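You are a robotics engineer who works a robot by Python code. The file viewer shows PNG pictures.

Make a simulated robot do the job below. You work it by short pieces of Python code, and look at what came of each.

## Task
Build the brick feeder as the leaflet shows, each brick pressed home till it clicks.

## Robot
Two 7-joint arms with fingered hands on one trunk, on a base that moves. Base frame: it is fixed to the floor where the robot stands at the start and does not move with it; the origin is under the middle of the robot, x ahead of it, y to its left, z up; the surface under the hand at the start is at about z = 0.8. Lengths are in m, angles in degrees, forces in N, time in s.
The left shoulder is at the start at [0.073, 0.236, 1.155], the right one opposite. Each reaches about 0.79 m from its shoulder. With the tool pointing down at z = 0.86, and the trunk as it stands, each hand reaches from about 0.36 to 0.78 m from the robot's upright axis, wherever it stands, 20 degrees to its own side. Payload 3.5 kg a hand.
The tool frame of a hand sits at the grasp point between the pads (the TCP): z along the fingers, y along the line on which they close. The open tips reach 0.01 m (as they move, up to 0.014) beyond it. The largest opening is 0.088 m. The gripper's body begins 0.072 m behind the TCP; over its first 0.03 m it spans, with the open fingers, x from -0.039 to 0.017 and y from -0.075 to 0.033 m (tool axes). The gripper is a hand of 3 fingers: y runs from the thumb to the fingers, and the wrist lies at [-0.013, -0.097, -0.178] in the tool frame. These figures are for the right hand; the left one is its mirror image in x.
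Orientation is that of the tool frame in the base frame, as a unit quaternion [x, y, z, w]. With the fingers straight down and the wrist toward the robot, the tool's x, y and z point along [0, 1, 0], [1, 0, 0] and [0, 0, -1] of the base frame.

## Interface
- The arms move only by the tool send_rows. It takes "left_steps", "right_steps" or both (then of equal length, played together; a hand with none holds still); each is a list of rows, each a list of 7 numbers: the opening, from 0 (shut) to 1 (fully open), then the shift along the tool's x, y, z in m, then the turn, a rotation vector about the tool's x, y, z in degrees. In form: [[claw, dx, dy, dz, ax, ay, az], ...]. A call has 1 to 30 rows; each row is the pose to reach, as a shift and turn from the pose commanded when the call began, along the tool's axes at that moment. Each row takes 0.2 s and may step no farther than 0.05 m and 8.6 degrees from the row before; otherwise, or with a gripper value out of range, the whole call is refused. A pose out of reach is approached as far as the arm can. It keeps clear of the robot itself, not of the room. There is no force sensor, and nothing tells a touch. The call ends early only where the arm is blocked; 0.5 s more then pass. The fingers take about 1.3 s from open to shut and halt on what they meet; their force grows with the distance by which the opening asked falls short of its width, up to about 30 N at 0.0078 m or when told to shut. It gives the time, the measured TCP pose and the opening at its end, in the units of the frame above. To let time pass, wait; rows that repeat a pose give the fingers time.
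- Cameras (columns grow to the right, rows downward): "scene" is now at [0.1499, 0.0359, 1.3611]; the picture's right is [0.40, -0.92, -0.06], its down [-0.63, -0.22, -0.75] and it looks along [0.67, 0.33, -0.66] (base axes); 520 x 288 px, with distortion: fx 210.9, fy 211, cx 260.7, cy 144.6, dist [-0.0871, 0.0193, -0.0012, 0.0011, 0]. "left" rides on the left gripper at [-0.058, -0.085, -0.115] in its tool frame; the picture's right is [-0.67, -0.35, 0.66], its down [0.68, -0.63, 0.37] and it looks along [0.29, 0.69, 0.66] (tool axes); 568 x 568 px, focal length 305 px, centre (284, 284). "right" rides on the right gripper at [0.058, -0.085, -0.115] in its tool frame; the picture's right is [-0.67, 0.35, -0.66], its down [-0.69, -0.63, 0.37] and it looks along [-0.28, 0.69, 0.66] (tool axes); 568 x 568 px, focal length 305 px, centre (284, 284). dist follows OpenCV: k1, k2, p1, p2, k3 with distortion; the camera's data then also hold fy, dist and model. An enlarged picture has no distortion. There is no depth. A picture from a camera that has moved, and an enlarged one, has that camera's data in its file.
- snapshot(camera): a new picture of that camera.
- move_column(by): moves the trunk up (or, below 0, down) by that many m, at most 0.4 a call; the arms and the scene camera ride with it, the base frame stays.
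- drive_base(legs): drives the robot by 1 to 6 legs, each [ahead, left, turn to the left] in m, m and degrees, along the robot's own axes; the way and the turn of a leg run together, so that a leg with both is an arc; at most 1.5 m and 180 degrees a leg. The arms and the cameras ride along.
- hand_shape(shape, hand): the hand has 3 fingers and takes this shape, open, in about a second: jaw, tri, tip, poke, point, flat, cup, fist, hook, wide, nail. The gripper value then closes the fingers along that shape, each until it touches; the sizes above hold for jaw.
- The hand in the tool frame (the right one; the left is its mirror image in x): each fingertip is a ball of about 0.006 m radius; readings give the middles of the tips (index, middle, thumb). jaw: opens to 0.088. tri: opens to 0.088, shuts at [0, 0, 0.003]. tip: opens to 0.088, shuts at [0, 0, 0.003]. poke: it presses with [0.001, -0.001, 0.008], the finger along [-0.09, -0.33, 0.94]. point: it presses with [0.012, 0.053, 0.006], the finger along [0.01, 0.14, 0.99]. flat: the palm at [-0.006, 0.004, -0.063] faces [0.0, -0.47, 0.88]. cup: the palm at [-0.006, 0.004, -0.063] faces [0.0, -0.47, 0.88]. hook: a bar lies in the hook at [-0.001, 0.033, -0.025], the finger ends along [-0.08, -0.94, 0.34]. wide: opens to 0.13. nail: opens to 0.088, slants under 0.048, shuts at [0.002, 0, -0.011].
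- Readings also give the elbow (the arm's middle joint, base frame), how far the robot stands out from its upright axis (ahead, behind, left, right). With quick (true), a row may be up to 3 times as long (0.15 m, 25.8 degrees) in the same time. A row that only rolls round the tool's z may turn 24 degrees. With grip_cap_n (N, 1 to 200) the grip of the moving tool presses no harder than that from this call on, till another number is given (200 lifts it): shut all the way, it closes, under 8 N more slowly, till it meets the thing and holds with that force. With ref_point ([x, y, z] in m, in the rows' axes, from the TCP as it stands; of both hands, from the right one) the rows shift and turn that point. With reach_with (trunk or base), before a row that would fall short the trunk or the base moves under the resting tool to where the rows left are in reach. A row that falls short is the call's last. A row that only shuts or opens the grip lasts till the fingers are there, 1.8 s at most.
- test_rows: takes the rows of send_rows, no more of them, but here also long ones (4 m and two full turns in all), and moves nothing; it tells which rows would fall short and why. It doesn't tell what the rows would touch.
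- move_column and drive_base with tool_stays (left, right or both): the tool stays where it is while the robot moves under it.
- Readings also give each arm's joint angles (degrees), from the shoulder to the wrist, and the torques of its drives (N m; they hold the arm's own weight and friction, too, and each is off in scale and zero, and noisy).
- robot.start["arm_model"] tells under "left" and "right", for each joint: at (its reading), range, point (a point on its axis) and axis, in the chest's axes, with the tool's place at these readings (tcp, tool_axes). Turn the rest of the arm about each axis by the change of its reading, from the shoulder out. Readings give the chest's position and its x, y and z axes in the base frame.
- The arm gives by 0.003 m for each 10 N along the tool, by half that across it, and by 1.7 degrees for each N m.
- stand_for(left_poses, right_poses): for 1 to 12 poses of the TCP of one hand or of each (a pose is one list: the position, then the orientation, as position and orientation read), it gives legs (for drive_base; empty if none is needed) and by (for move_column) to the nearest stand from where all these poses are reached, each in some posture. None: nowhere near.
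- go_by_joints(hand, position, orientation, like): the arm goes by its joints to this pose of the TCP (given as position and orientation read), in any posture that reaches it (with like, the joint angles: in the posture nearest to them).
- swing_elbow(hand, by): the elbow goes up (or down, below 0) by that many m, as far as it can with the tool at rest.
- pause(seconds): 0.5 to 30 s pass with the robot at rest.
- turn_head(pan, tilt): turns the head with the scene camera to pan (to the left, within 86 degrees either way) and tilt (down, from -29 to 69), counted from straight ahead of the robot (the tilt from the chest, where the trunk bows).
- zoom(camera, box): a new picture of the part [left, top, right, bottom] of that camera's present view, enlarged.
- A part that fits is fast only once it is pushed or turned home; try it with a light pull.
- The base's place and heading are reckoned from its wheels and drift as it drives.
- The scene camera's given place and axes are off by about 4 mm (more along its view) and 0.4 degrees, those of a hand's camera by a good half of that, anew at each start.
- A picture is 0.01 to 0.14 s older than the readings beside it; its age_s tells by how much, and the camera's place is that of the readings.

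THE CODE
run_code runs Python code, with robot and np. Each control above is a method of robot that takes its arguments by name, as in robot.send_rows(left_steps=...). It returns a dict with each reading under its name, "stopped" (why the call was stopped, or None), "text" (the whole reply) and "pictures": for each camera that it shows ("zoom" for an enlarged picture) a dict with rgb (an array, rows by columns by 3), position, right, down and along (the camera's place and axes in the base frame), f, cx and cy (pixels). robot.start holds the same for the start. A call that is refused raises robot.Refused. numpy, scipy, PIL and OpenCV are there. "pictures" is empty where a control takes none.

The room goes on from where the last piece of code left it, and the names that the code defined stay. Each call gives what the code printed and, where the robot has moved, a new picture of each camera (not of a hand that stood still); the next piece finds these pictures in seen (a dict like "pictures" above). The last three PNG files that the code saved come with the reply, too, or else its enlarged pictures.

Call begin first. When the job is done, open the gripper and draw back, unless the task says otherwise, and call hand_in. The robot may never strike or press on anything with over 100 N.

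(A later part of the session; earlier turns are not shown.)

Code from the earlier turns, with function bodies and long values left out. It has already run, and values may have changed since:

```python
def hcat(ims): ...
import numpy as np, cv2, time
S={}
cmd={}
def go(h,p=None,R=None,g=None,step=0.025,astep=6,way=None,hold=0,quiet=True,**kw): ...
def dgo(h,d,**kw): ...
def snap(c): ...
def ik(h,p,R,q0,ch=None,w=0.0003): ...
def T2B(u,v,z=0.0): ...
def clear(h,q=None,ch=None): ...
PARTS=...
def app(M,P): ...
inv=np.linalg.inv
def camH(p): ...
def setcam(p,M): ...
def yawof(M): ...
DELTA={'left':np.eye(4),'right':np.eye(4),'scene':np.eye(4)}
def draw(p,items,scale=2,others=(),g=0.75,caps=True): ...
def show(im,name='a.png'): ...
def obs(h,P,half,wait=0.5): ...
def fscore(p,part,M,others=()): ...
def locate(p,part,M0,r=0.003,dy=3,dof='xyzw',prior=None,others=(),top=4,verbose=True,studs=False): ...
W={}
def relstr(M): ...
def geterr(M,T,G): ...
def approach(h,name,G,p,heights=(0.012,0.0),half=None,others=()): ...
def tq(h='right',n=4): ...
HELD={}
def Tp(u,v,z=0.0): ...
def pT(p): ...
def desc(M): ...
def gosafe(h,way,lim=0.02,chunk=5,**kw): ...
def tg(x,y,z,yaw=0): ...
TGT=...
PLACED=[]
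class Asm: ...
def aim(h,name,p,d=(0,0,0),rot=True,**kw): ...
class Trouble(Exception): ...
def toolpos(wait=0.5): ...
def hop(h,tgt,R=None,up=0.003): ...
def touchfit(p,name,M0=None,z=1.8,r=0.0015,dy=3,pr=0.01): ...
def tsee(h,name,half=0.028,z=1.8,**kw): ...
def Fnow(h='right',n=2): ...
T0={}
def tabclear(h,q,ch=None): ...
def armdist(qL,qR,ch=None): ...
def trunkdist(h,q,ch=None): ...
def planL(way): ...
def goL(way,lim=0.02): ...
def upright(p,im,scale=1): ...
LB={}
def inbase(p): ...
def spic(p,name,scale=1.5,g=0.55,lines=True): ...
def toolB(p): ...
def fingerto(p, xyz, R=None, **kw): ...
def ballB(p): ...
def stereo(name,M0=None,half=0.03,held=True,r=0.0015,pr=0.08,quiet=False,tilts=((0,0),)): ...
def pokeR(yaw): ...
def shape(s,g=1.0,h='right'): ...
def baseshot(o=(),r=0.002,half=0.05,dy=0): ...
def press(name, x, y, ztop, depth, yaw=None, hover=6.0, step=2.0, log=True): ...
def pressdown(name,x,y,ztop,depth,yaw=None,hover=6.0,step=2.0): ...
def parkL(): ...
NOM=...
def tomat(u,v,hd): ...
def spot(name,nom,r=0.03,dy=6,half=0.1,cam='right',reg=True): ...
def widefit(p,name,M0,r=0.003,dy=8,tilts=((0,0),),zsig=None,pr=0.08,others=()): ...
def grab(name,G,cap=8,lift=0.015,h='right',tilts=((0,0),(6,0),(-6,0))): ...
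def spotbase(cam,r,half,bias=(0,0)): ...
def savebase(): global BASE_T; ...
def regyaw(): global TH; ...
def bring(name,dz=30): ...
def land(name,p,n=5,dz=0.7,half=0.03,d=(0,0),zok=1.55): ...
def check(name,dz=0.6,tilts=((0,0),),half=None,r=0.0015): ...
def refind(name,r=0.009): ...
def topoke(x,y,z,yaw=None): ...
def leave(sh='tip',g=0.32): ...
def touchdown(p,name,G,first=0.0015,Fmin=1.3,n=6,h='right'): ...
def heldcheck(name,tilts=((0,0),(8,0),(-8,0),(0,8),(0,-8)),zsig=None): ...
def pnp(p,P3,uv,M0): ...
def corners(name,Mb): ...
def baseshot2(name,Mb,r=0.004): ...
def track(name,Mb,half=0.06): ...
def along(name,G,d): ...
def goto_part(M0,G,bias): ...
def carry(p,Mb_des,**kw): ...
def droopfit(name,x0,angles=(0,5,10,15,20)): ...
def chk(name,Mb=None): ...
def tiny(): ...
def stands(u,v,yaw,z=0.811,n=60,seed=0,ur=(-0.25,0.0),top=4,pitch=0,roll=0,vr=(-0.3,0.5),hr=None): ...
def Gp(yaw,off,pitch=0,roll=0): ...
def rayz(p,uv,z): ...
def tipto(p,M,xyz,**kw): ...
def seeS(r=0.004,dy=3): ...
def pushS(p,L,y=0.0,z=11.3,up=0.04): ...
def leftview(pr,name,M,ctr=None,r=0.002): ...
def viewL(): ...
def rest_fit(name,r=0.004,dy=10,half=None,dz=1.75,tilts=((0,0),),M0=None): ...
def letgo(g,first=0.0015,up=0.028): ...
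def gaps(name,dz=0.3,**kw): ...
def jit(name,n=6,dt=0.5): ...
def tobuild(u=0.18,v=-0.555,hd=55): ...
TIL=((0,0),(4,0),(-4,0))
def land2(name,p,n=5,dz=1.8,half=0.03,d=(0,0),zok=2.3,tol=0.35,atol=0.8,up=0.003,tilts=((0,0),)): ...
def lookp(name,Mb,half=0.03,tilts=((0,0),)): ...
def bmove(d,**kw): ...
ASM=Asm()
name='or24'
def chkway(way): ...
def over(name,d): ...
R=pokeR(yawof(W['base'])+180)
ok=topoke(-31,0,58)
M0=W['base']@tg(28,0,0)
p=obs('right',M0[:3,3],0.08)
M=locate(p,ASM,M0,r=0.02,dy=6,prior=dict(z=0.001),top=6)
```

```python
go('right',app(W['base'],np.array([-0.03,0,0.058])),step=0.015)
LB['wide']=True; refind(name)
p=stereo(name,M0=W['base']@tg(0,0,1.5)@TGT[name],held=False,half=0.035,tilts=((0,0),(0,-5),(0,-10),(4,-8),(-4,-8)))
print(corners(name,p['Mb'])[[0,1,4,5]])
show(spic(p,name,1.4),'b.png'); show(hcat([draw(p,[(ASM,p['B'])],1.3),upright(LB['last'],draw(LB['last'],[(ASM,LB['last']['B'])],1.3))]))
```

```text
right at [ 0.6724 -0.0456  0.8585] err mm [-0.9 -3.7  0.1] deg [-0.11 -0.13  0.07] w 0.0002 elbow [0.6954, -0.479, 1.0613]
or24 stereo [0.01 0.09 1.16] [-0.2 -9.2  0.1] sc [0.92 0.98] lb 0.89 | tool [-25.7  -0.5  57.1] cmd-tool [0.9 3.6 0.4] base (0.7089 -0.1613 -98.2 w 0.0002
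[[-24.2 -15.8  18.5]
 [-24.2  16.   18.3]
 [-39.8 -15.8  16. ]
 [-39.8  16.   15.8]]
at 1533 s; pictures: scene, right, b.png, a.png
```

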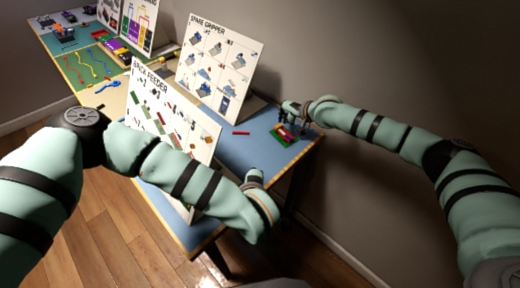

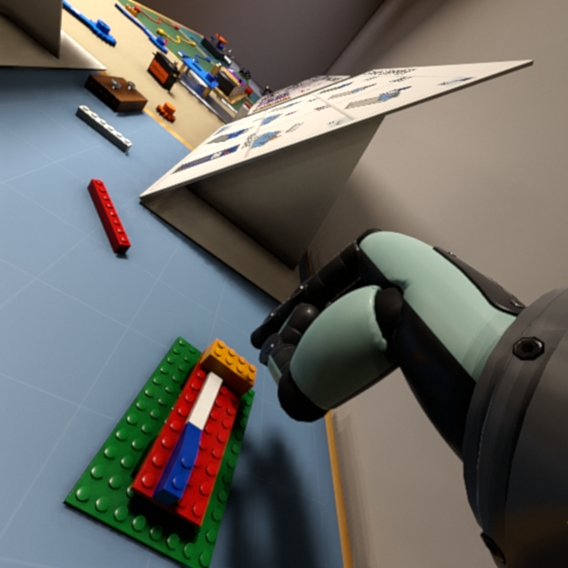

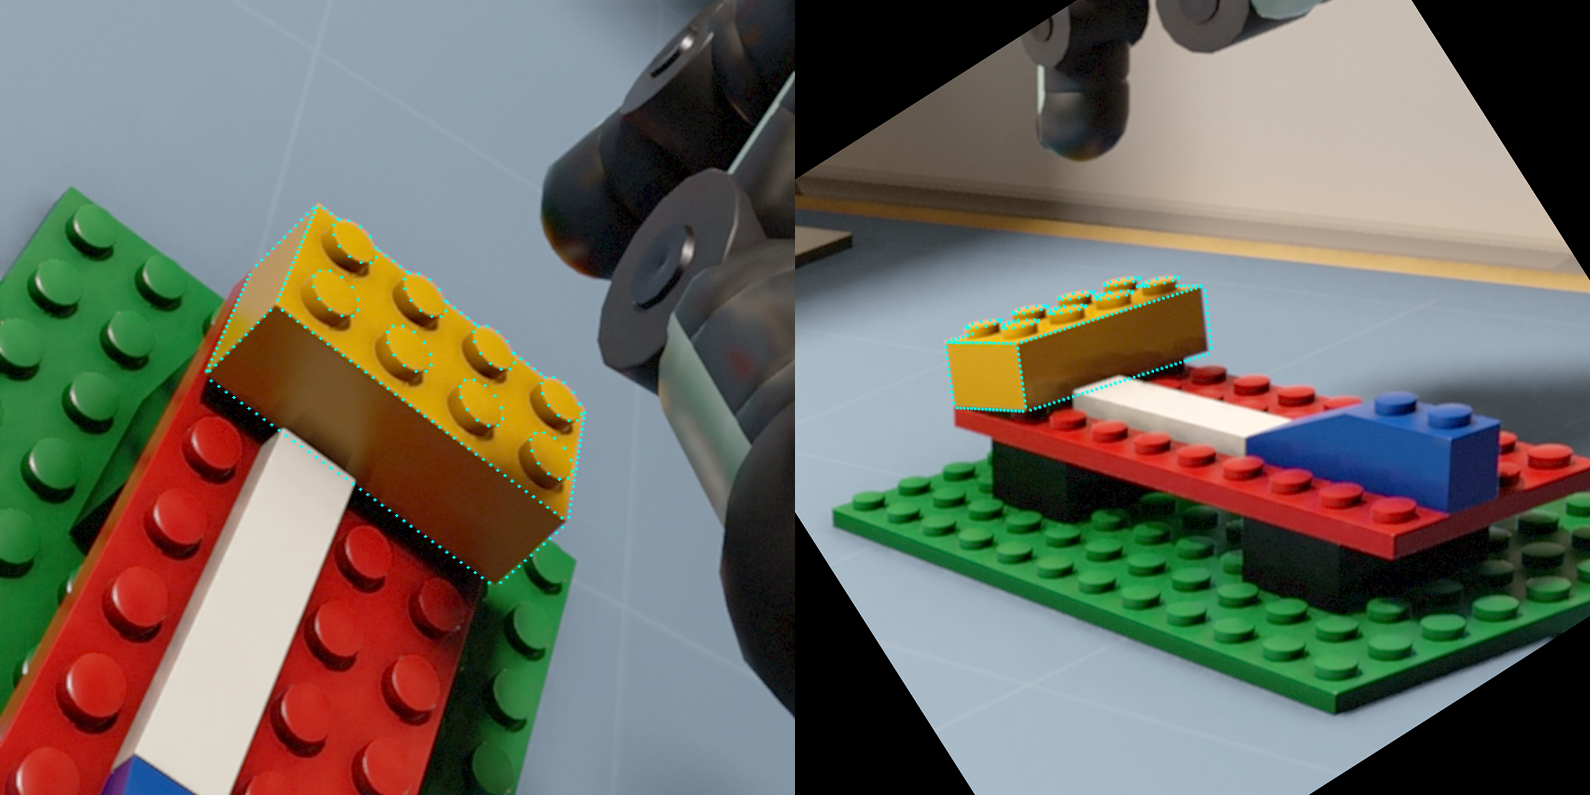

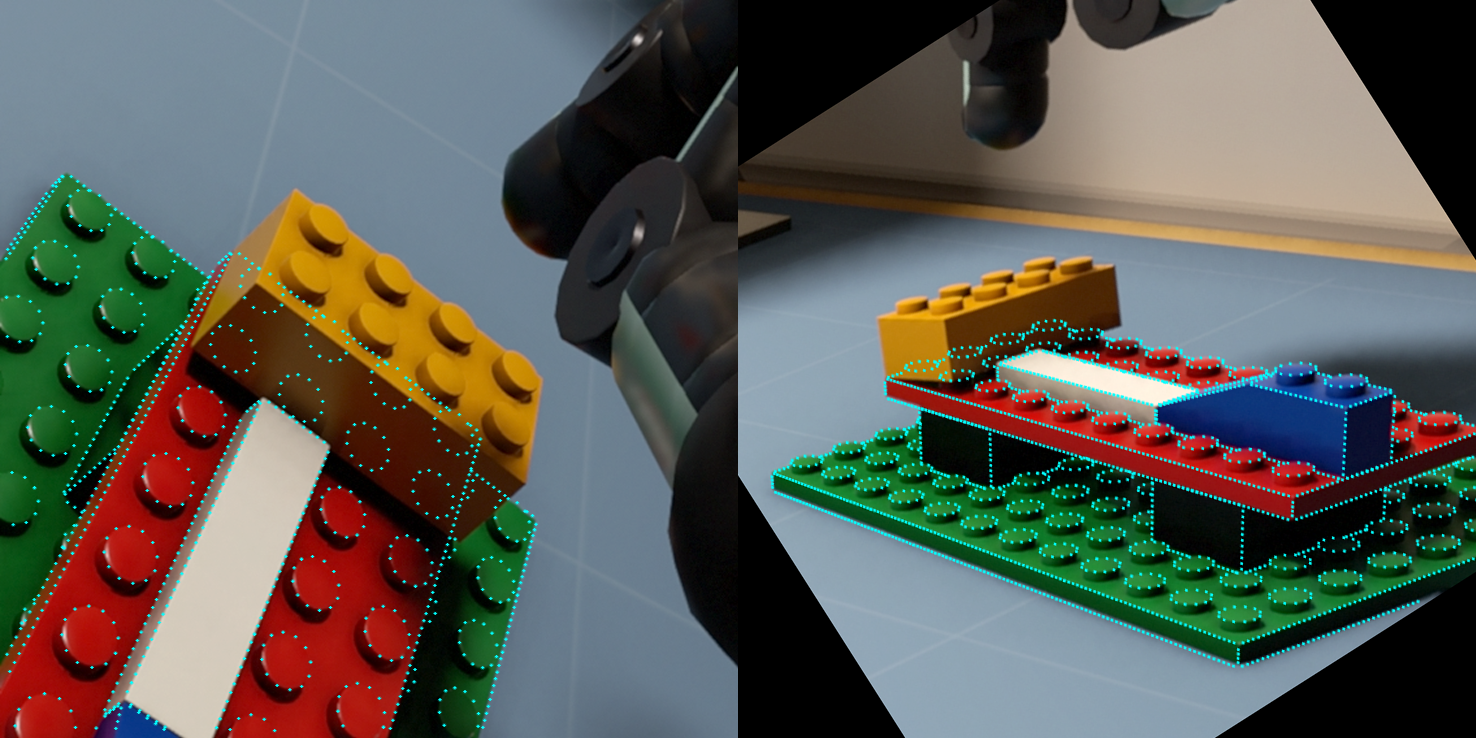

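```python
press(name,-27.3,0,28.9,7)
dgo('right',[0,0,0.012]); refind(name,r=0.012)
p=stereo(name,M0=W['base']@tg(0,0,0.8)@TGT[name],held=False,half=0.035,tilts=((0,0),(0,-5),(0,-9),(0,4)))
print(corners(name,p['Mb'])[[0,1,4,5]]); show(spic(p,name,1.3))
```

```text
right at [ 0.6754 -0.0458  0.8429] err mm [-0.6 -4.8 -1. ] deg [-0.06  0.09  0.19] w 0.0002 elbow [0.6893, -0.4745, 1.0605]
right at [ 0.6755 -0.0439  0.8355] err mm [-0.2 -3.6  4.4] deg [-0.06  0.09  0.19] w 0.0002 elbow [0.6881, -0.4713, 1.056]
press (-27.3, 0) depth 7 F [-0.   2.3 -6.8] tip [ 1.6 -0.6  3. ] sb 0.89
right at [ 0.6744 -0.043   0.8445] err mm [-1.3 -2.7  0.4] deg [-0.08 -0.01  0.06] w 0.0002 elbow [0.6904, -0.4746, 1.0585]
right at [ 0.6743 -0.044   0.8557] err mm [-1.4 -3.7 -0.4] deg [-0.19 -0.03  0.18] w 0.0002 elbow [0.6926, -0.4757, 1.067]
or24 stereo [-0.02  0.09  0.89] [-0.5 -5.   0.1] sc [0.88 0.94] lb 0.90 | tool [-25.7   1.4  54.9] cmd-tool [0.6 4.7 0.8] base (0.7099 -0.1608 -98.2 w 0.0002
[[-24.1 -15.8  17.7]
 [-24.2  16.   17.4]
 [-39.9 -15.8  16.3]
 [-39.9  16.   16.1]]
at 1540 s; pictures: scene, a.png
```

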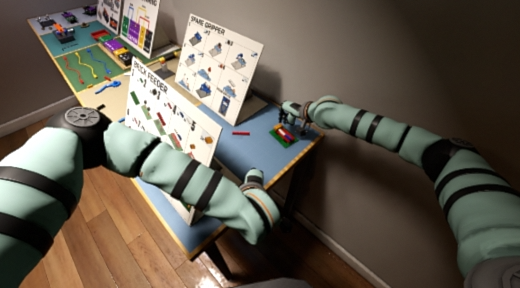

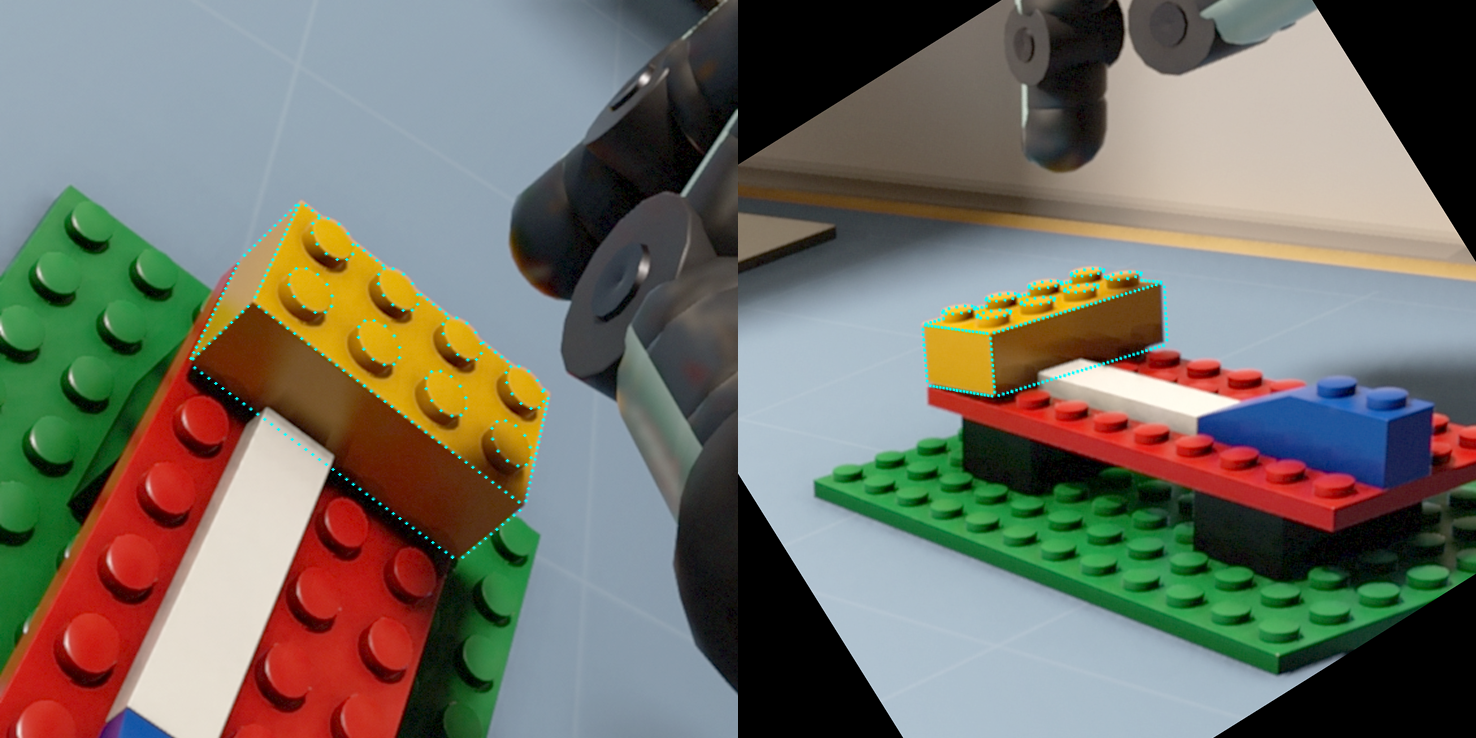

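```python
code='''
def baseshot(o=(),r=0.002,half=0.05,dy=0):
    p=obs('right',W['base'][:3,3]+[0,0,0.008],half); B0=W['base'].copy()
    M=locate(p,ASM,B0,r=r,dy=dy,prior=dict(z=0.001),top=3,others=o,verbose=False,studs=True); s=fscore(p,ASM,M,o)
    M2=locate(p,ASM,B0,r=0.012,dy=3,prior=dict(z=0.001),top=4,others=o,verbose=False); s2=fscore(p,ASM,M2,o)
    if s2>s+0.015: print('base moved',np.round((M2[:3,3]-B0[:3,3])*1000,1),round(s,2),round(s2,2)); M,s=M2,s2
    if s<0.65: show(draw(p,[(ASM,M)],1)); raise Trouble('base fit %.2f'%s)
    W['base']=M; p['B']=M.copy(); p['sb']=s; return p
'''
open('lib35.py','a').write(code); exec(code)
press(name,-27.3,0,28.2,14)
dgo('right',[0,0,0.012]); refind(name,r=0.012)
p=stereo(name,M0=W['base']@tg(0,0,0.3)@TGT[name],held=False,half=0.035,tilts=((0,0),(0,-4),(0,4)))
print(corners(name,p['Mb'])[[0,1,4,5]]); show(spic(p,name,1.3))
```

```text
right at [ 0.6749 -0.0443  0.8428] err mm [-1.5 -4.5 -0.7] deg [-0.23  0.04  0.13] w 0.0002 elbow [0.6897, -0.4709, 1.0606]
right at [ 0.6741 -0.0438  0.8315] err mm [-2.1 -3.7  8.6] deg [0.47 0.01 0.21] w 0.0002 elbow [0.6885, -0.4724, 1.0533]
press (-27.3, 0) depth 14 F [  0.5   1.4 -18. ] tip [ 1.8 -0.8  1.5] sb 0.87
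right at [ 0.6743 -0.0447  0.8452] err mm [-1.9 -4.6  2.3] deg [-0.1   0.06  0.01] w 0.0002 elbow [0.6922, -0.4756, 1.0571]
right at [ 0.6747 -0.0426  0.8553] err mm [-1.5 -2.5  0.4] deg [-0.1   0.06  0.01] w 0.0002 elbow [0.6922, -0.4745, 1.0644]
or24 stereo [-0.07  0.1  -0.17] [-0.3 -0.2 -0. ] sc [0.88 0.92] lb 0.90 | tool [-25.5   2.1  54.9] cmd-tool [ 0.8  5.  -0.7] base (0.7095 -0.1606 -98.2 w 0.0002
[[-24.2 -15.8  16. ]
 [-24.2  16.   15.8]
 [-40.  -15.8  15.9]
 [-40.   16.   15.7]]
at 1547 s; pictures: scene, a.png
```

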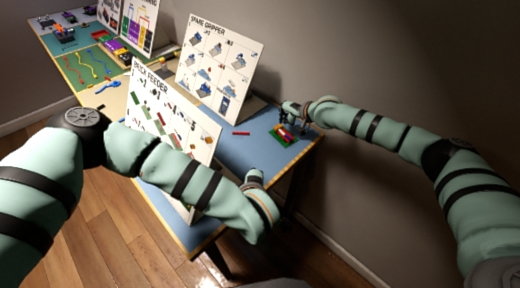

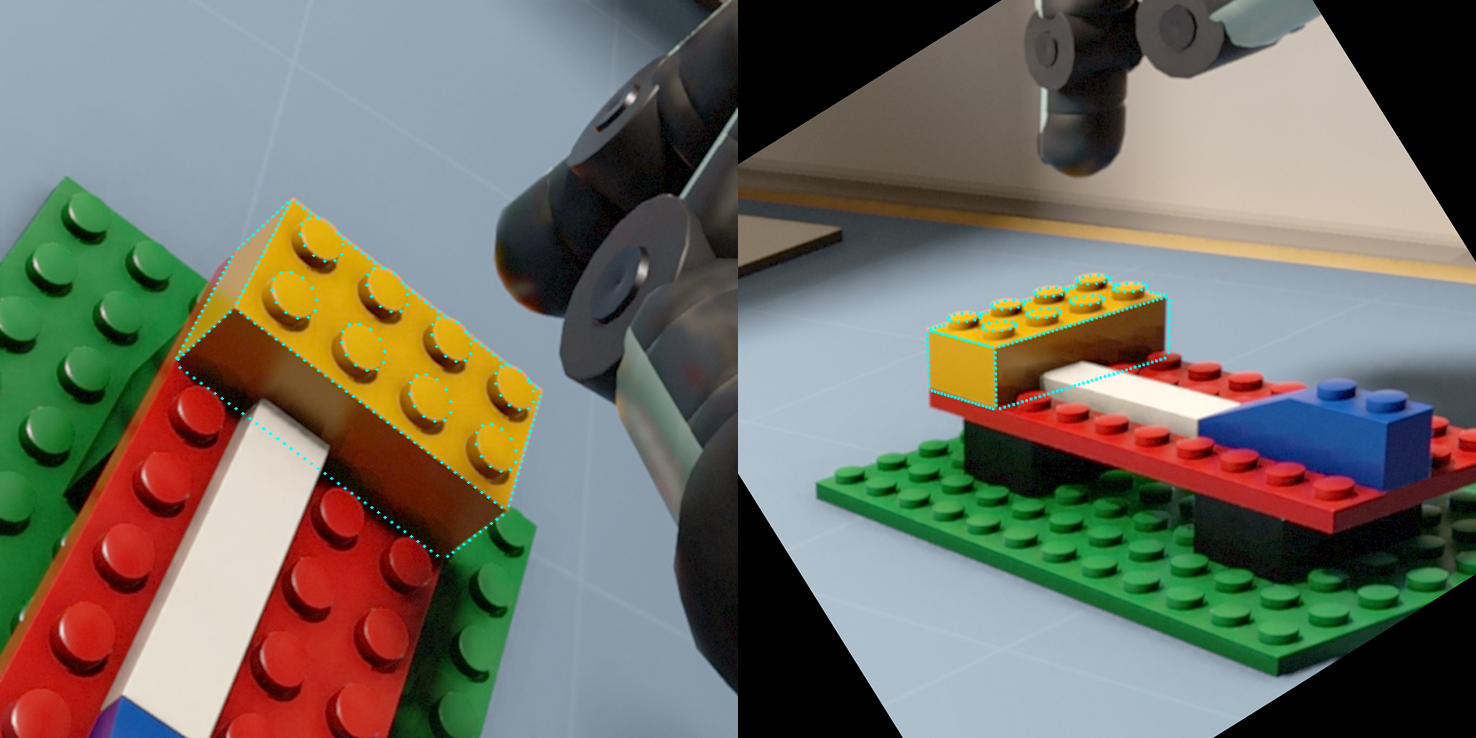

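```python
press(name,-29.5,-1,27.0,15)
dgo('right',[0,0,0.012])
p=gaps(name,dz=0.0); show(spic(p,name,1.2,lines=False))
PLACED.append('or24'); ASM=Asm(); savebase()
q=np.array(S['right_joint angles']); S0=S['right_grip_width']
print(desc(W['redA']))
for ro in (0,12,24):
  for x in (0,0.008):
    G=Gp(90,(x,0,0.011),0,ro); Td=W['redA']@G; q1,e=ik('right',Td[:3,3],Td[:3,:3],[110,30,-130,70,90,-50,110])
    print(ro,x,np.round(q1),round(e,3),clear('right',q1))
```

```text
right at [ 0.6749 -0.0402  0.8415] err mm [-0.5 -3.3  0.4] deg [-0.08  0.13 -0.  ] w 0.0002 elbow [0.6894, -0.4704, 1.0583]
right at [ 0.6727 -0.0436  0.8332] err mm [-2.7 -6.6 12.3] deg [ 0.25 -0.24  0.04] w 0.0002 elbow [0.6853, -0.4664, 1.0514]
press (-29.5, -1) depth 15 F [  0.    2.3 -20.1] tip [ 2.2 -1.6  2. ] sb 0.88
right at [ 0.6748 -0.0399  0.8435] err mm [-0.6 -2.9  1.6] deg [-0.44 -0.11  0.09] w 0.0002 elbow [0.6877, -0.4698, 1.0587]
right at [ 0.6736 -0.0412  0.8563] err mm [-1.8 -4.2  2.4] deg [-0.44 -0.11  0.09] w 0.0002 elbow [0.6918, -0.4735, 1.0595]
or24 stereo [-0.01  0.09 -0.21] [-0.4 -0.6 -0. ] sc [0.88 0.93] lb 0.89 | tool [-21.    0.8  53.9] cmd-tool [ 1.2  4.7 -1. ] base (0.7105 -0.1529 -98.4 w 0.0002
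   gaps [ 0.  -0.2 -0.2 -0.4] at [[-24, -16], [-24, 16], [-40, -16], [-40, 16]]
BASE_T [  0.7105  -0.1529 -98.3903]
T(0.6043 -0.0469 0.8000) yawT -45.92 pitch 0.00 roll 0.00
0 0 [  96.   13. -124.   46.   93.  -46.   97.] 0.0 {'BF': (0.07, 'wrist'), 'SG': (0.009, 'palm')}
0 0.008 [  97.   14. -125.   48.   92.  -45.   99.] 0.0 {'BF': (0.075, 'wrist'), 'SG': (0.011, 'palm')}
12 0 [  97.   19. -126.   55.   81.  -32.  109.] 0.0 {'BF': (0.095, 'wrist'), 'SG': (0.013, 'palm')}
12 0.008 [  97.   20. -126.   56.   79.  -31.  110.] 0.0 {'BF': (0.1, 'wrist'), 'SG': (0.018, 'palm')}
24 0 [  91.   26. -116.   59.   60.  -25.  120.] 0.0 {'BF': (0.123, 'wrist'), 'SG': (0.022, 'palm')}
24 0.008 [  90.   28. -115.   61.   58.  -25.  121.] 0.0 {'BF': (0.128, 'wrist'), 'SG': (0.027, 'palm'), 'wall': (0.148, 'palm')}
at 1555 s; pictures: scene, right, a.png
```

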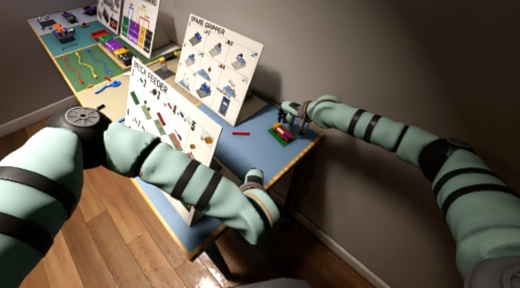

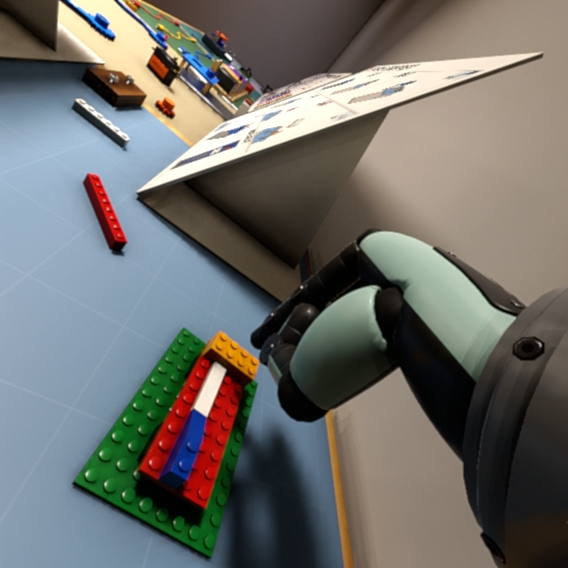

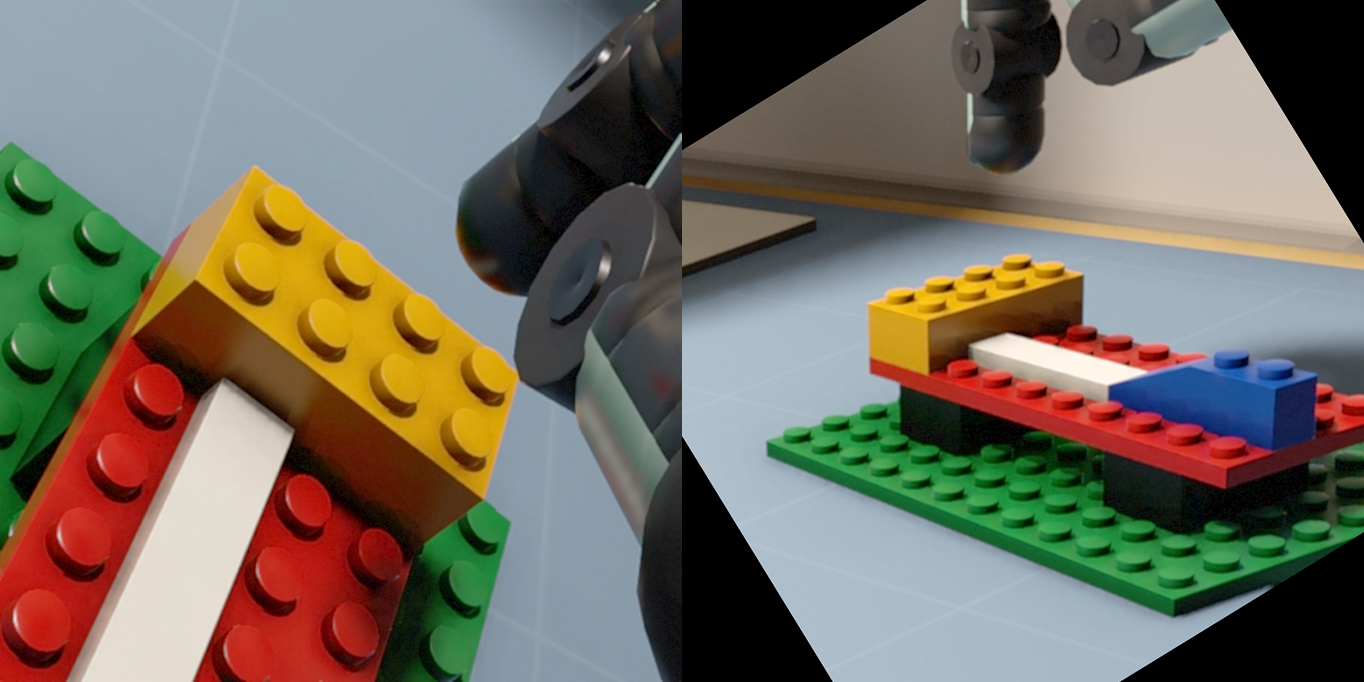

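```python
s=snap('right'); s=setcam(s,camH(s)@DELTA['right']); s['cx']-=0.5; s['cy']-=0.5
print('bottom',np.round(pT(rayz(s,(138,193),0.803)),4),'top',np.round(pT(rayz(s,(542,53),1.063)),4))
print('ray top', [np.round(pT(rayz(s,(542,53),z)),3).tolist() for z in (1.04,1.05,1.06,1.07)])
q=spot('redB',NOM['redY'],r=0.02,dy=6,half=0.06,reg=False); show(draw(q,[(PARTS['redB'],W['redB'])],1))
```

```text
bottom [0.6072 0.0029 0.803 ] top [ 0.7567 -0.0018  1.063 ]
ray top [[0.736, -0.049, 1.04], [0.745, -0.029, 1.05], [0.754, -0.008, 1.06], [0.763, 0.013, 1.07]]
redB T(0.6030 -0.0462 0.8000) yawT -45.83 pitch 0.00 roll 0.00 {'n': 329, 'inl': 271, 'rms': 0.7, 'sig': array([0.09, 0.1 , 0.12])} [0.95, 0.95, 0.95, 0.94, 0.8]
at 1555 s; pictures: scene, a.png
```

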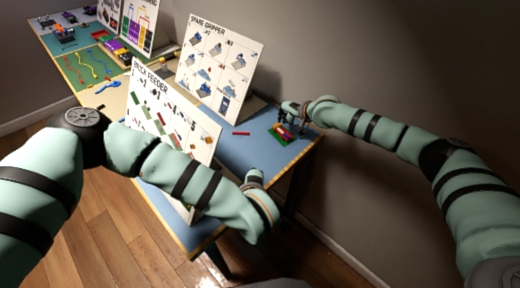

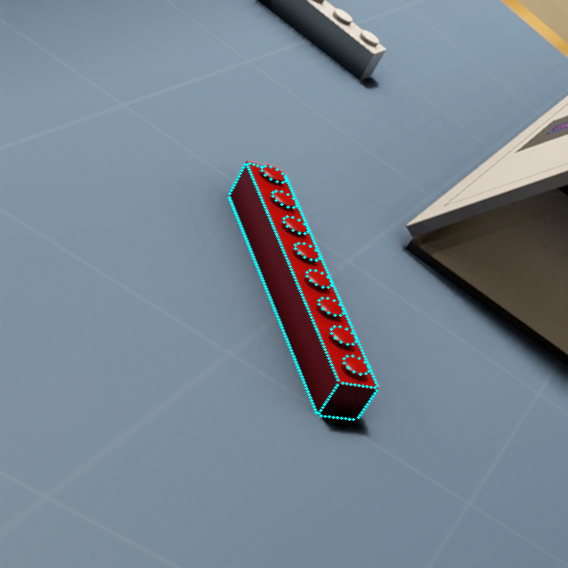

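```python
name='redB'
go('right',cmd['right'][0]+T2B(-0.02,-0.0,0.03)); shape('tip'); go('right',g=0.2,hold=1,grip_cap_n=7)
G=Gp(90,(-0.003,0,0.0113),-4,12); Td=W[name]@G
way=[(Td[:3,3]+T2B(0.015,-0.04,0.05),Td[:3,:3]),(Td[:3,3]+T2B(0.0,-0.01,0.03),None)]
if chkway(way)>0.02:
    ok=gosafe('right',way,lim=0.012)
    p=obs('right',W[name][:3,3],0.045); W[name]=locate(p,PARTS[name],W[name],r=0.005,dy=3,top=3)
    show(draw(p,[(PARTS[name],W[name])],1.2))
```

```text
right at [ 0.6556 -0.0425  0.8827] err mm [ 0.1 -3.5 -1.2] deg [-0.44 -0.11  0.09] w 0.0002 elbow [0.6933, -0.4779, 1.0689]
right at [ 0.6556 -0.0426  0.8827] err mm [ 0.1 -3.6 -1.2] deg [-0.44 -0.11  0.09] w 0.0171 elbow [0.6933, -0.4779, 1.0689]
armdist 0.045 margin 46 [ 65.  23. -55.  66.  45. -71.  93.]
plan q [ 65.  23. -55.  66.  45. -71.  93.] err 0.0 {'SG': (0.024, 'fing'), 'wall': (0.096, 'upper'), 'BF': (0.074, 'wrist')}
plan q [ 65.  23. -55.  66.  45. -71.  93.] err 0.0 {'SG': (0.024, 'fing'), 'wall': (0.096, 'upper'), 'BF': (0.074, 'wrist')}
right at [ 0.5941 -0.0182  0.8665] err mm [-1.3 -4.4 -1.2] deg [-0.26 -0.19 -0.23] w 0.0176 elbow [0.6473, -0.4272, 1.0275]
right at [0.5513 0.0209 0.8405] err mm [-2.1 -3.7 -0.8] deg [-0.14 -0.22 -0.15] w 0.0176 elbow [0.5923, -0.3746, 1.0206]
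arrived q [62.3, 22.8, -50.9, 68.8, 43.2, -74.1, 91.9] {'BF': (0.07, 'wrist'), 'SG': (0.03, 'fing'), 'wall': (0.121, 'upper')}
redB T(0.6046 -0.0475 0.7999) yawT -45.87 pitch 0.00 roll 0.00 {'n': 197, 'inl': 150, 'rms': 0.52, 'sig': array([0.18, 0.2 , 0.36, 0.22])} [0.92, 0.92, 0.92]
at 1563 s; pictures: scene, right, a.png
```

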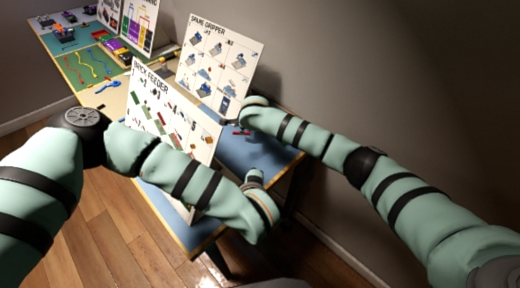

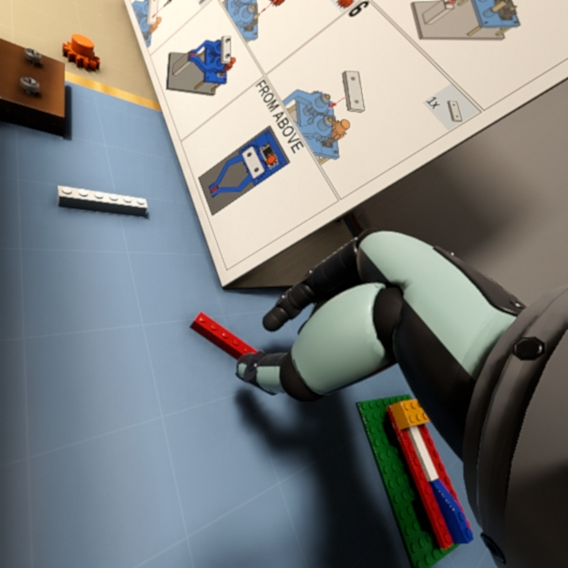

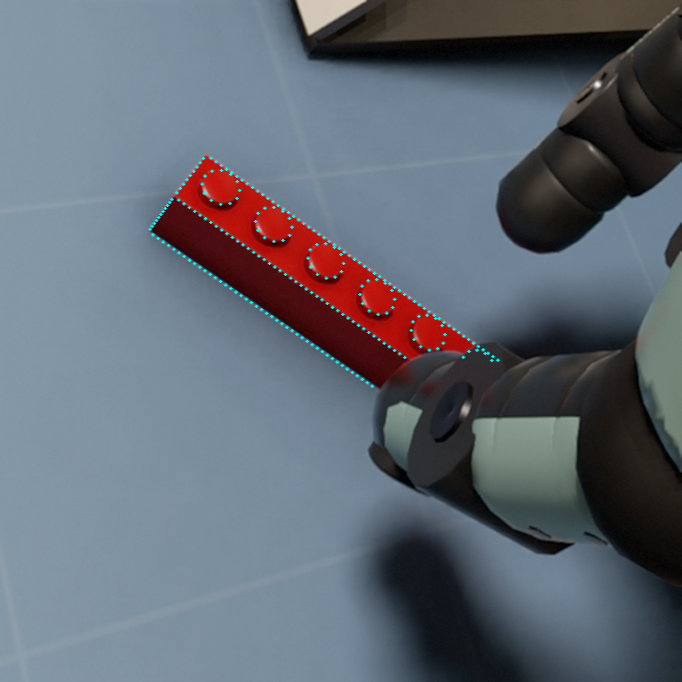

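```python
p=approach('right',name,G,p,heights=(0.012,0.0))
print(np.round(app(inv(W[name])@p['tool'],p['tips'][[0,2]])*1000,1).tolist())
show(draw(p,[(PARTS[name],W[name])],1.0))
```

```text
right at [0.5554 0.0347 0.8222] err mm [ 0.4 -2.9 -1.2] deg [-0.21 -0.42 -0.06] w 0.0176 elbow [0.5797, -0.3634, 1.0182]
redB T(0.6047 -0.0473 0.7998) yawT -46.13 pitch 0.00 roll 0.00 {'n': 152, 'inl': 123, 'rms': 0.55, 'sig': array([0.2 , 0.21, 0.37, 0.31])} [0.96, 0.96, 0.96]
  dz 0.012 err mm [ 0.32  0.73 10.51] deg [-0.02 -0.17  0.19] {'BF': (0.081, 'wrist'), 'SG': (0.015, 'fing')}
right at [0.5538 0.0333 0.8129] err mm [-0.5 -4.  -0. ] deg [-0.18 -0.09  0.01] w 0.0176 elbow [0.5759, -0.3663, 1.0118]
redB T(0.6043 -0.0477 0.7997) yawT -46.13 pitch 0.00 roll 0.00 {'n': 175, 'inl': 138, 'rms': 0.53, 'sig': array([0.2 , 0.2 , 0.35, 0.23])} [0.96, 0.96, 0.96]
  dz 0.0 err mm [-0.1  -0.74  1.71] deg [-0.15  0.26  0.14] {'BF': (0.086, 'wrist'), 'SG': (0.015, 'fing')}
[[-5.2, 14.2, 11.9], [-3.4, -17.5, 9.3]]
at 1566 s; pictures: scene, right, a.png
```

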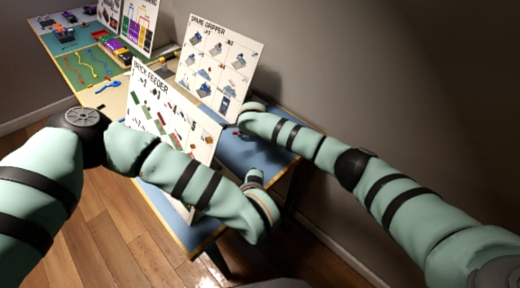

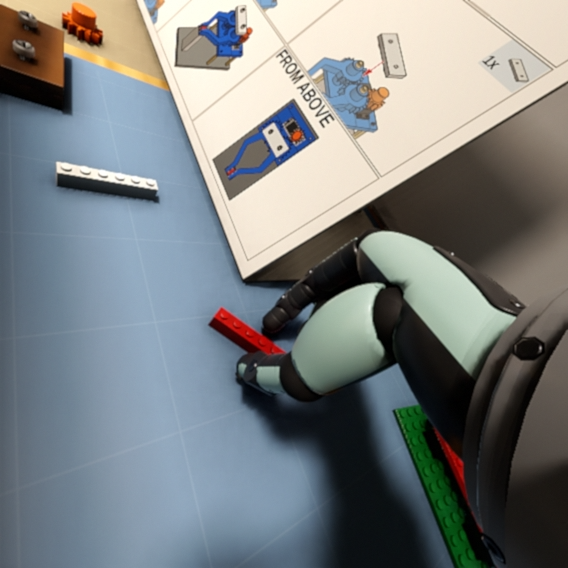

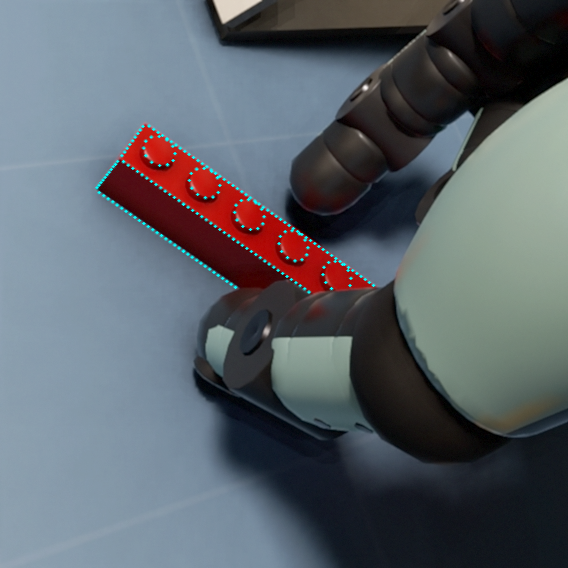

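```python
dgo('right',W[name][:3,:3]@np.array([0,0.0007,-0.0022]))
p=obs('right',W[name][:3,3],0.045); W[name]=locate(p,PARTS[name],W[name],r=0.002,dy=1.5,top=3)
e=geterr(W[name],p['tool'],G); print(relstr(e),np.round(app(inv(W[name])@p['tool'],p['tips'][[0,2]])*1000,1).tolist())
if abs(e[2,3])<0.0009: p,s=grab(name,G,cap=6,lift=0.012)
```

```text
right at [0.5535 0.0339 0.8109] err mm [-1.3 -3.9  0.2] deg [-0.34 -0.15 -0.09] w 0.0176 elbow [0.5723, -0.3621, 1.0146]
redB T(0.6049 -0.0469 0.7996) yawT -46.11 pitch 0.00 roll 0.00 {'n': 170, 'inl': 132, 'rms': 0.52, 'sig': array([0.2 , 0.21, 0.36, 0.26])} [0.96, 0.96, 0.96]
mm [-0.17 -0.75  0.2 ] deg [-0.21  0.28  0.15] [[-5.3, 14.2, 10.4], [-3.2, -15.5, 7.7]]
right at [0.5532 0.0344 0.8105] err mm [-1.6 -3.4 -0.2] deg [-0.34 -0.15 -0.09] w 0.0029 elbow [0.5746, -0.3632, 1.0141]
closed w 0.0031 sc 0.97 mm [0.66 1.6  0.27] deg [ 2.5  -0.45  1.13] tips in part [[-4.5, 7.3, 8.3], [-4.7, -8.8, 7.3]]
right at [0.5547 0.0336 0.823 ] err mm [-0.1 -4.2  0.3] deg [-0.23 -0.21  0.04] w 0.0017 elbow [0.5817, -0.3631, 1.0172]
lifted w 0.0017 sc 0.96 mm [0.73 1.38 0.28] deg [ 0.43 -1.4   2.51]
at 1570 s; pictures: scene, right, a.png
```

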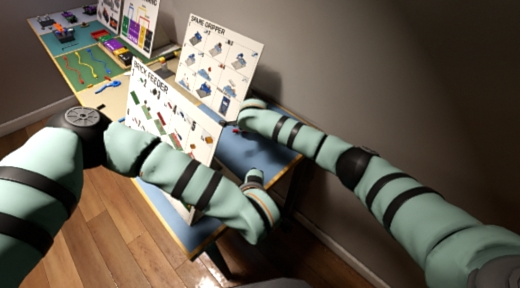

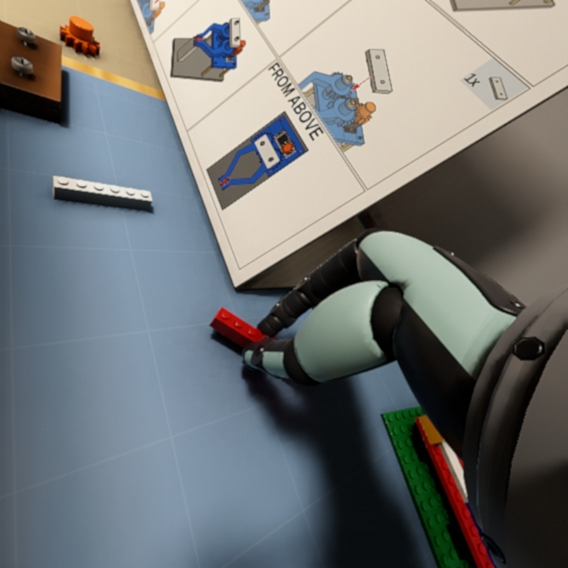

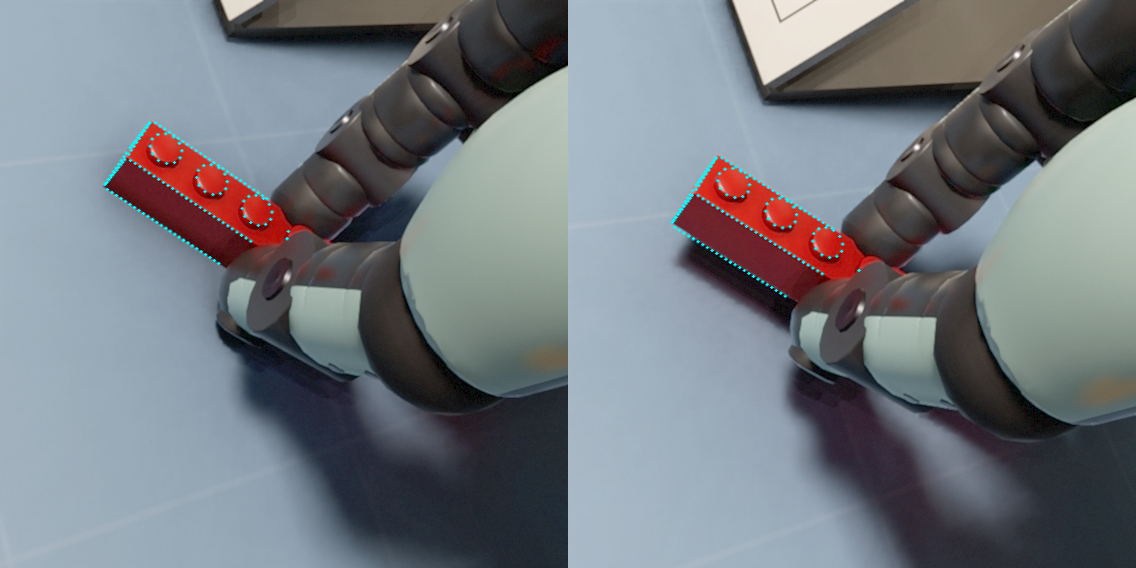

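```python
P,R=over(name,(2,-1.5,22)); way=[(cmd['right'][0]+T2B(0.01,-0.03,0.025),None),(Tp(0.66,-0.11,0.86),cmd['right'][1]),(P,R)]
if chkway(way)>0.015 and gosafe('right',way,lim=0.012):
    refind(name); p=stereo(name,half=0.05,tilts=TIL)
    show(spic(p,name,1.4)); print(np.round(app(inv(HELD['right']),p['tips'][[0,2]])*1000,1).tolist())
```

```text
armdist 0.044 margin 29 [  53.   18.  -32.   73.   38. -121.  143.]
plan q [  53.   18.  -32.   73.   38. -121.  143.] err 0.0 {'BF': (0.085, 'wrist'), 'SG': (0.03, 'palm'), 'wall': (0.085, 'palm')}
plan q [  53.   18.  -32.   73.   38. -121.  143.] err 0.0 {'BF': (0.085, 'wrist'), 'SG': (0.03, 'palm'), 'wall': (0.085, 'palm')}
right at [ 0.6155 -0.0309  0.8604] err mm [-2.4 -5.8  0.4] deg [-0.08 -0.14  0.04] w 0.0017 elbow [0.6506, -0.4301, 1.023]
right at [ 0.6353 -0.0515  0.855 ] err mm [-2.4 -4.7 -0. ] deg [-0.3  -0.07 -0.39] w 0.0021 elbow [0.6187, -0.4229, 0.9975]
right at [ 0.6561 -0.0722  0.8491] err mm [-1.4 -3.8 -1. ] deg [-0.16 -0.34  0.08] w 0.0021 elbow [0.5866, -0.4024, 0.9805]
arrived q [53.1, 20.4, -34.4, 75.4, 41.9, -124.1, 146.5] {'BF': (0.087, 'wrist'), 'SG': (0.085, 'palm'), 'wall': (0.089, 'palm')}
redB stereo [ 6.31 -3.29 22.68] [ 0.4  1.7 -3.9] sc [0.93 0.92] lb 0.87 | tool [ 11.3 -15.5  49.3] cmd-tool [0.5 3.9 0.7] base (0.7112 -0.1522 -98.6 w 0.0021
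[[-4.7, 7.9, 8.4], [-4.8, -9.6, 7.6]]
at 1576 s; pictures: scene, right, a.png
```

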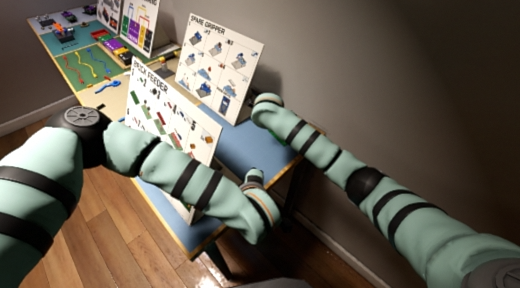

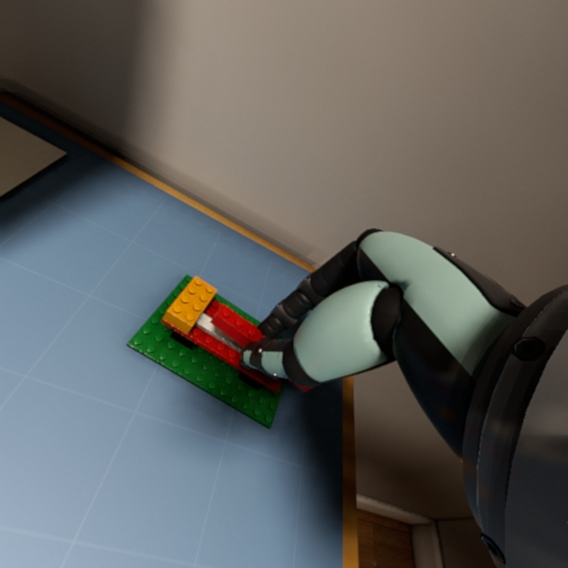

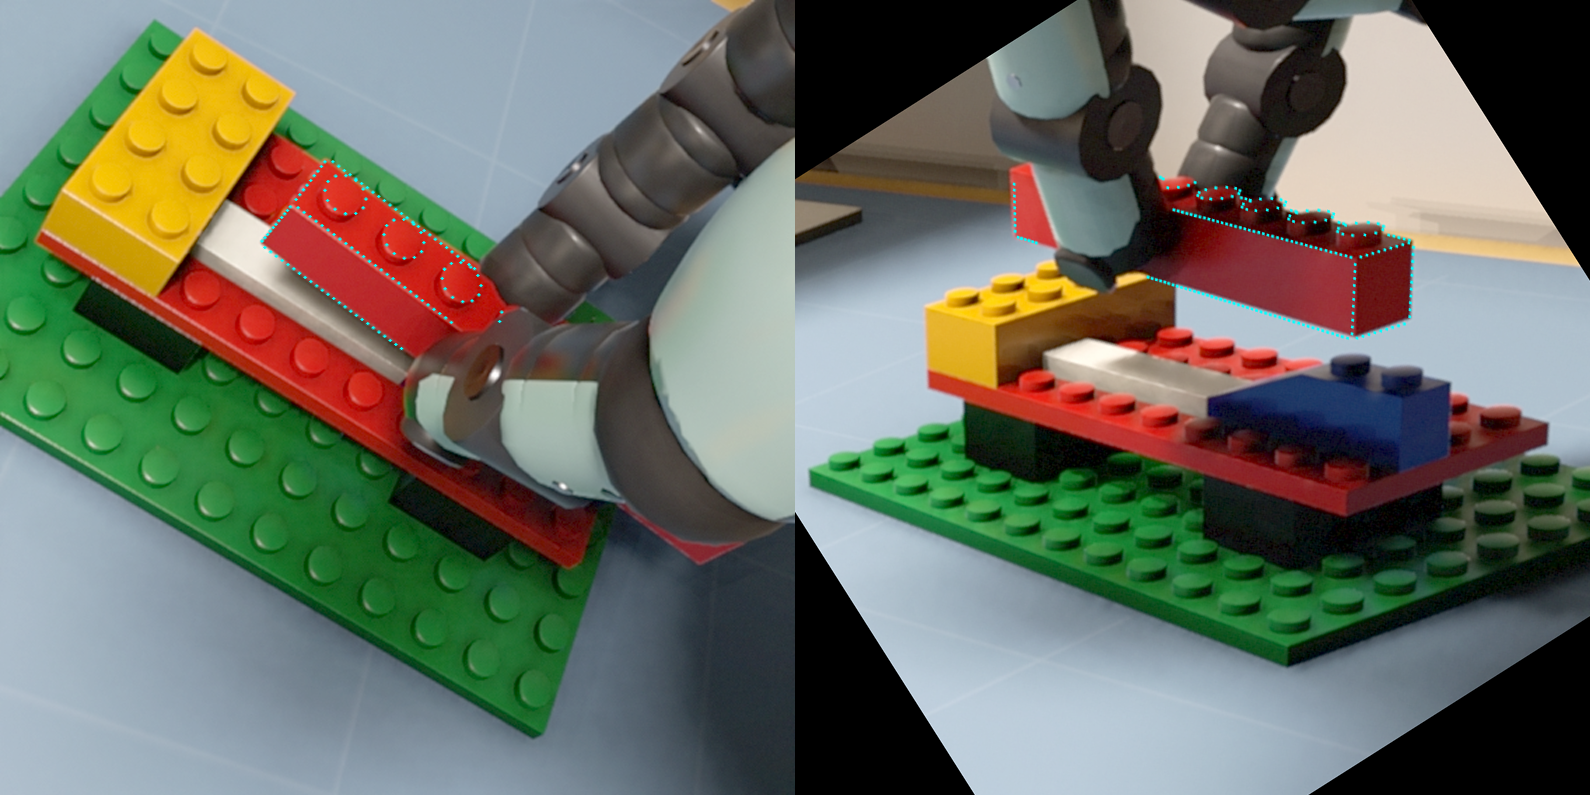

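```python
aim('right',name,p,(1.8,-1.8,14)); p=stereo(name,half=0.045)
aim('right',name,p,(1.5,-1.5,5)); p=stereo(name,half=0.045)
print(np.round(app(toolB(p),p['tips'][[0,2]])*1000,1).tolist())
show(spic(p,name,1.4))
```

```text
right at [ 0.6586 -0.068   0.8405] err mm [-0.5 -4.3 -0.8] deg [ 0.16 -0.24 -0.08] w 0.0021 elbow [0.5922, -0.3993, 0.9869]
redB stereo [ 1.75 -0.93 13.67] [1.9 0.2 0.2] sc [0.83 0.92] lb 0.86 | tool [  6.6 -13.4  40.2] cmd-tool [0.5 4.4 1.1] base (0.7103 -0.1524 -98.6 w 0.0021
right at [ 0.6593 -0.0665  0.8317] err mm [ 0.4 -3.1 -0.9] deg [-0.33 -0.36  0.02] w 0.0021 elbow [0.5946, -0.4014, 0.9865]
redB stereo [ 1.97 -1.4   4.77] [-0.6 -0.6  0.4] sc [0.95 0.9 ] lb 0.84 | tool [  6.8 -13.4  31.2] cmd-tool [-0.6  3.3  1.7] base (0.7114 -0.1509 -98.6 w 0.0021
[[5.4, -5.1, 28.8], [5.3, -22.7, 28.6]]
at 1578 s; pictures: scene, right, a.png
```

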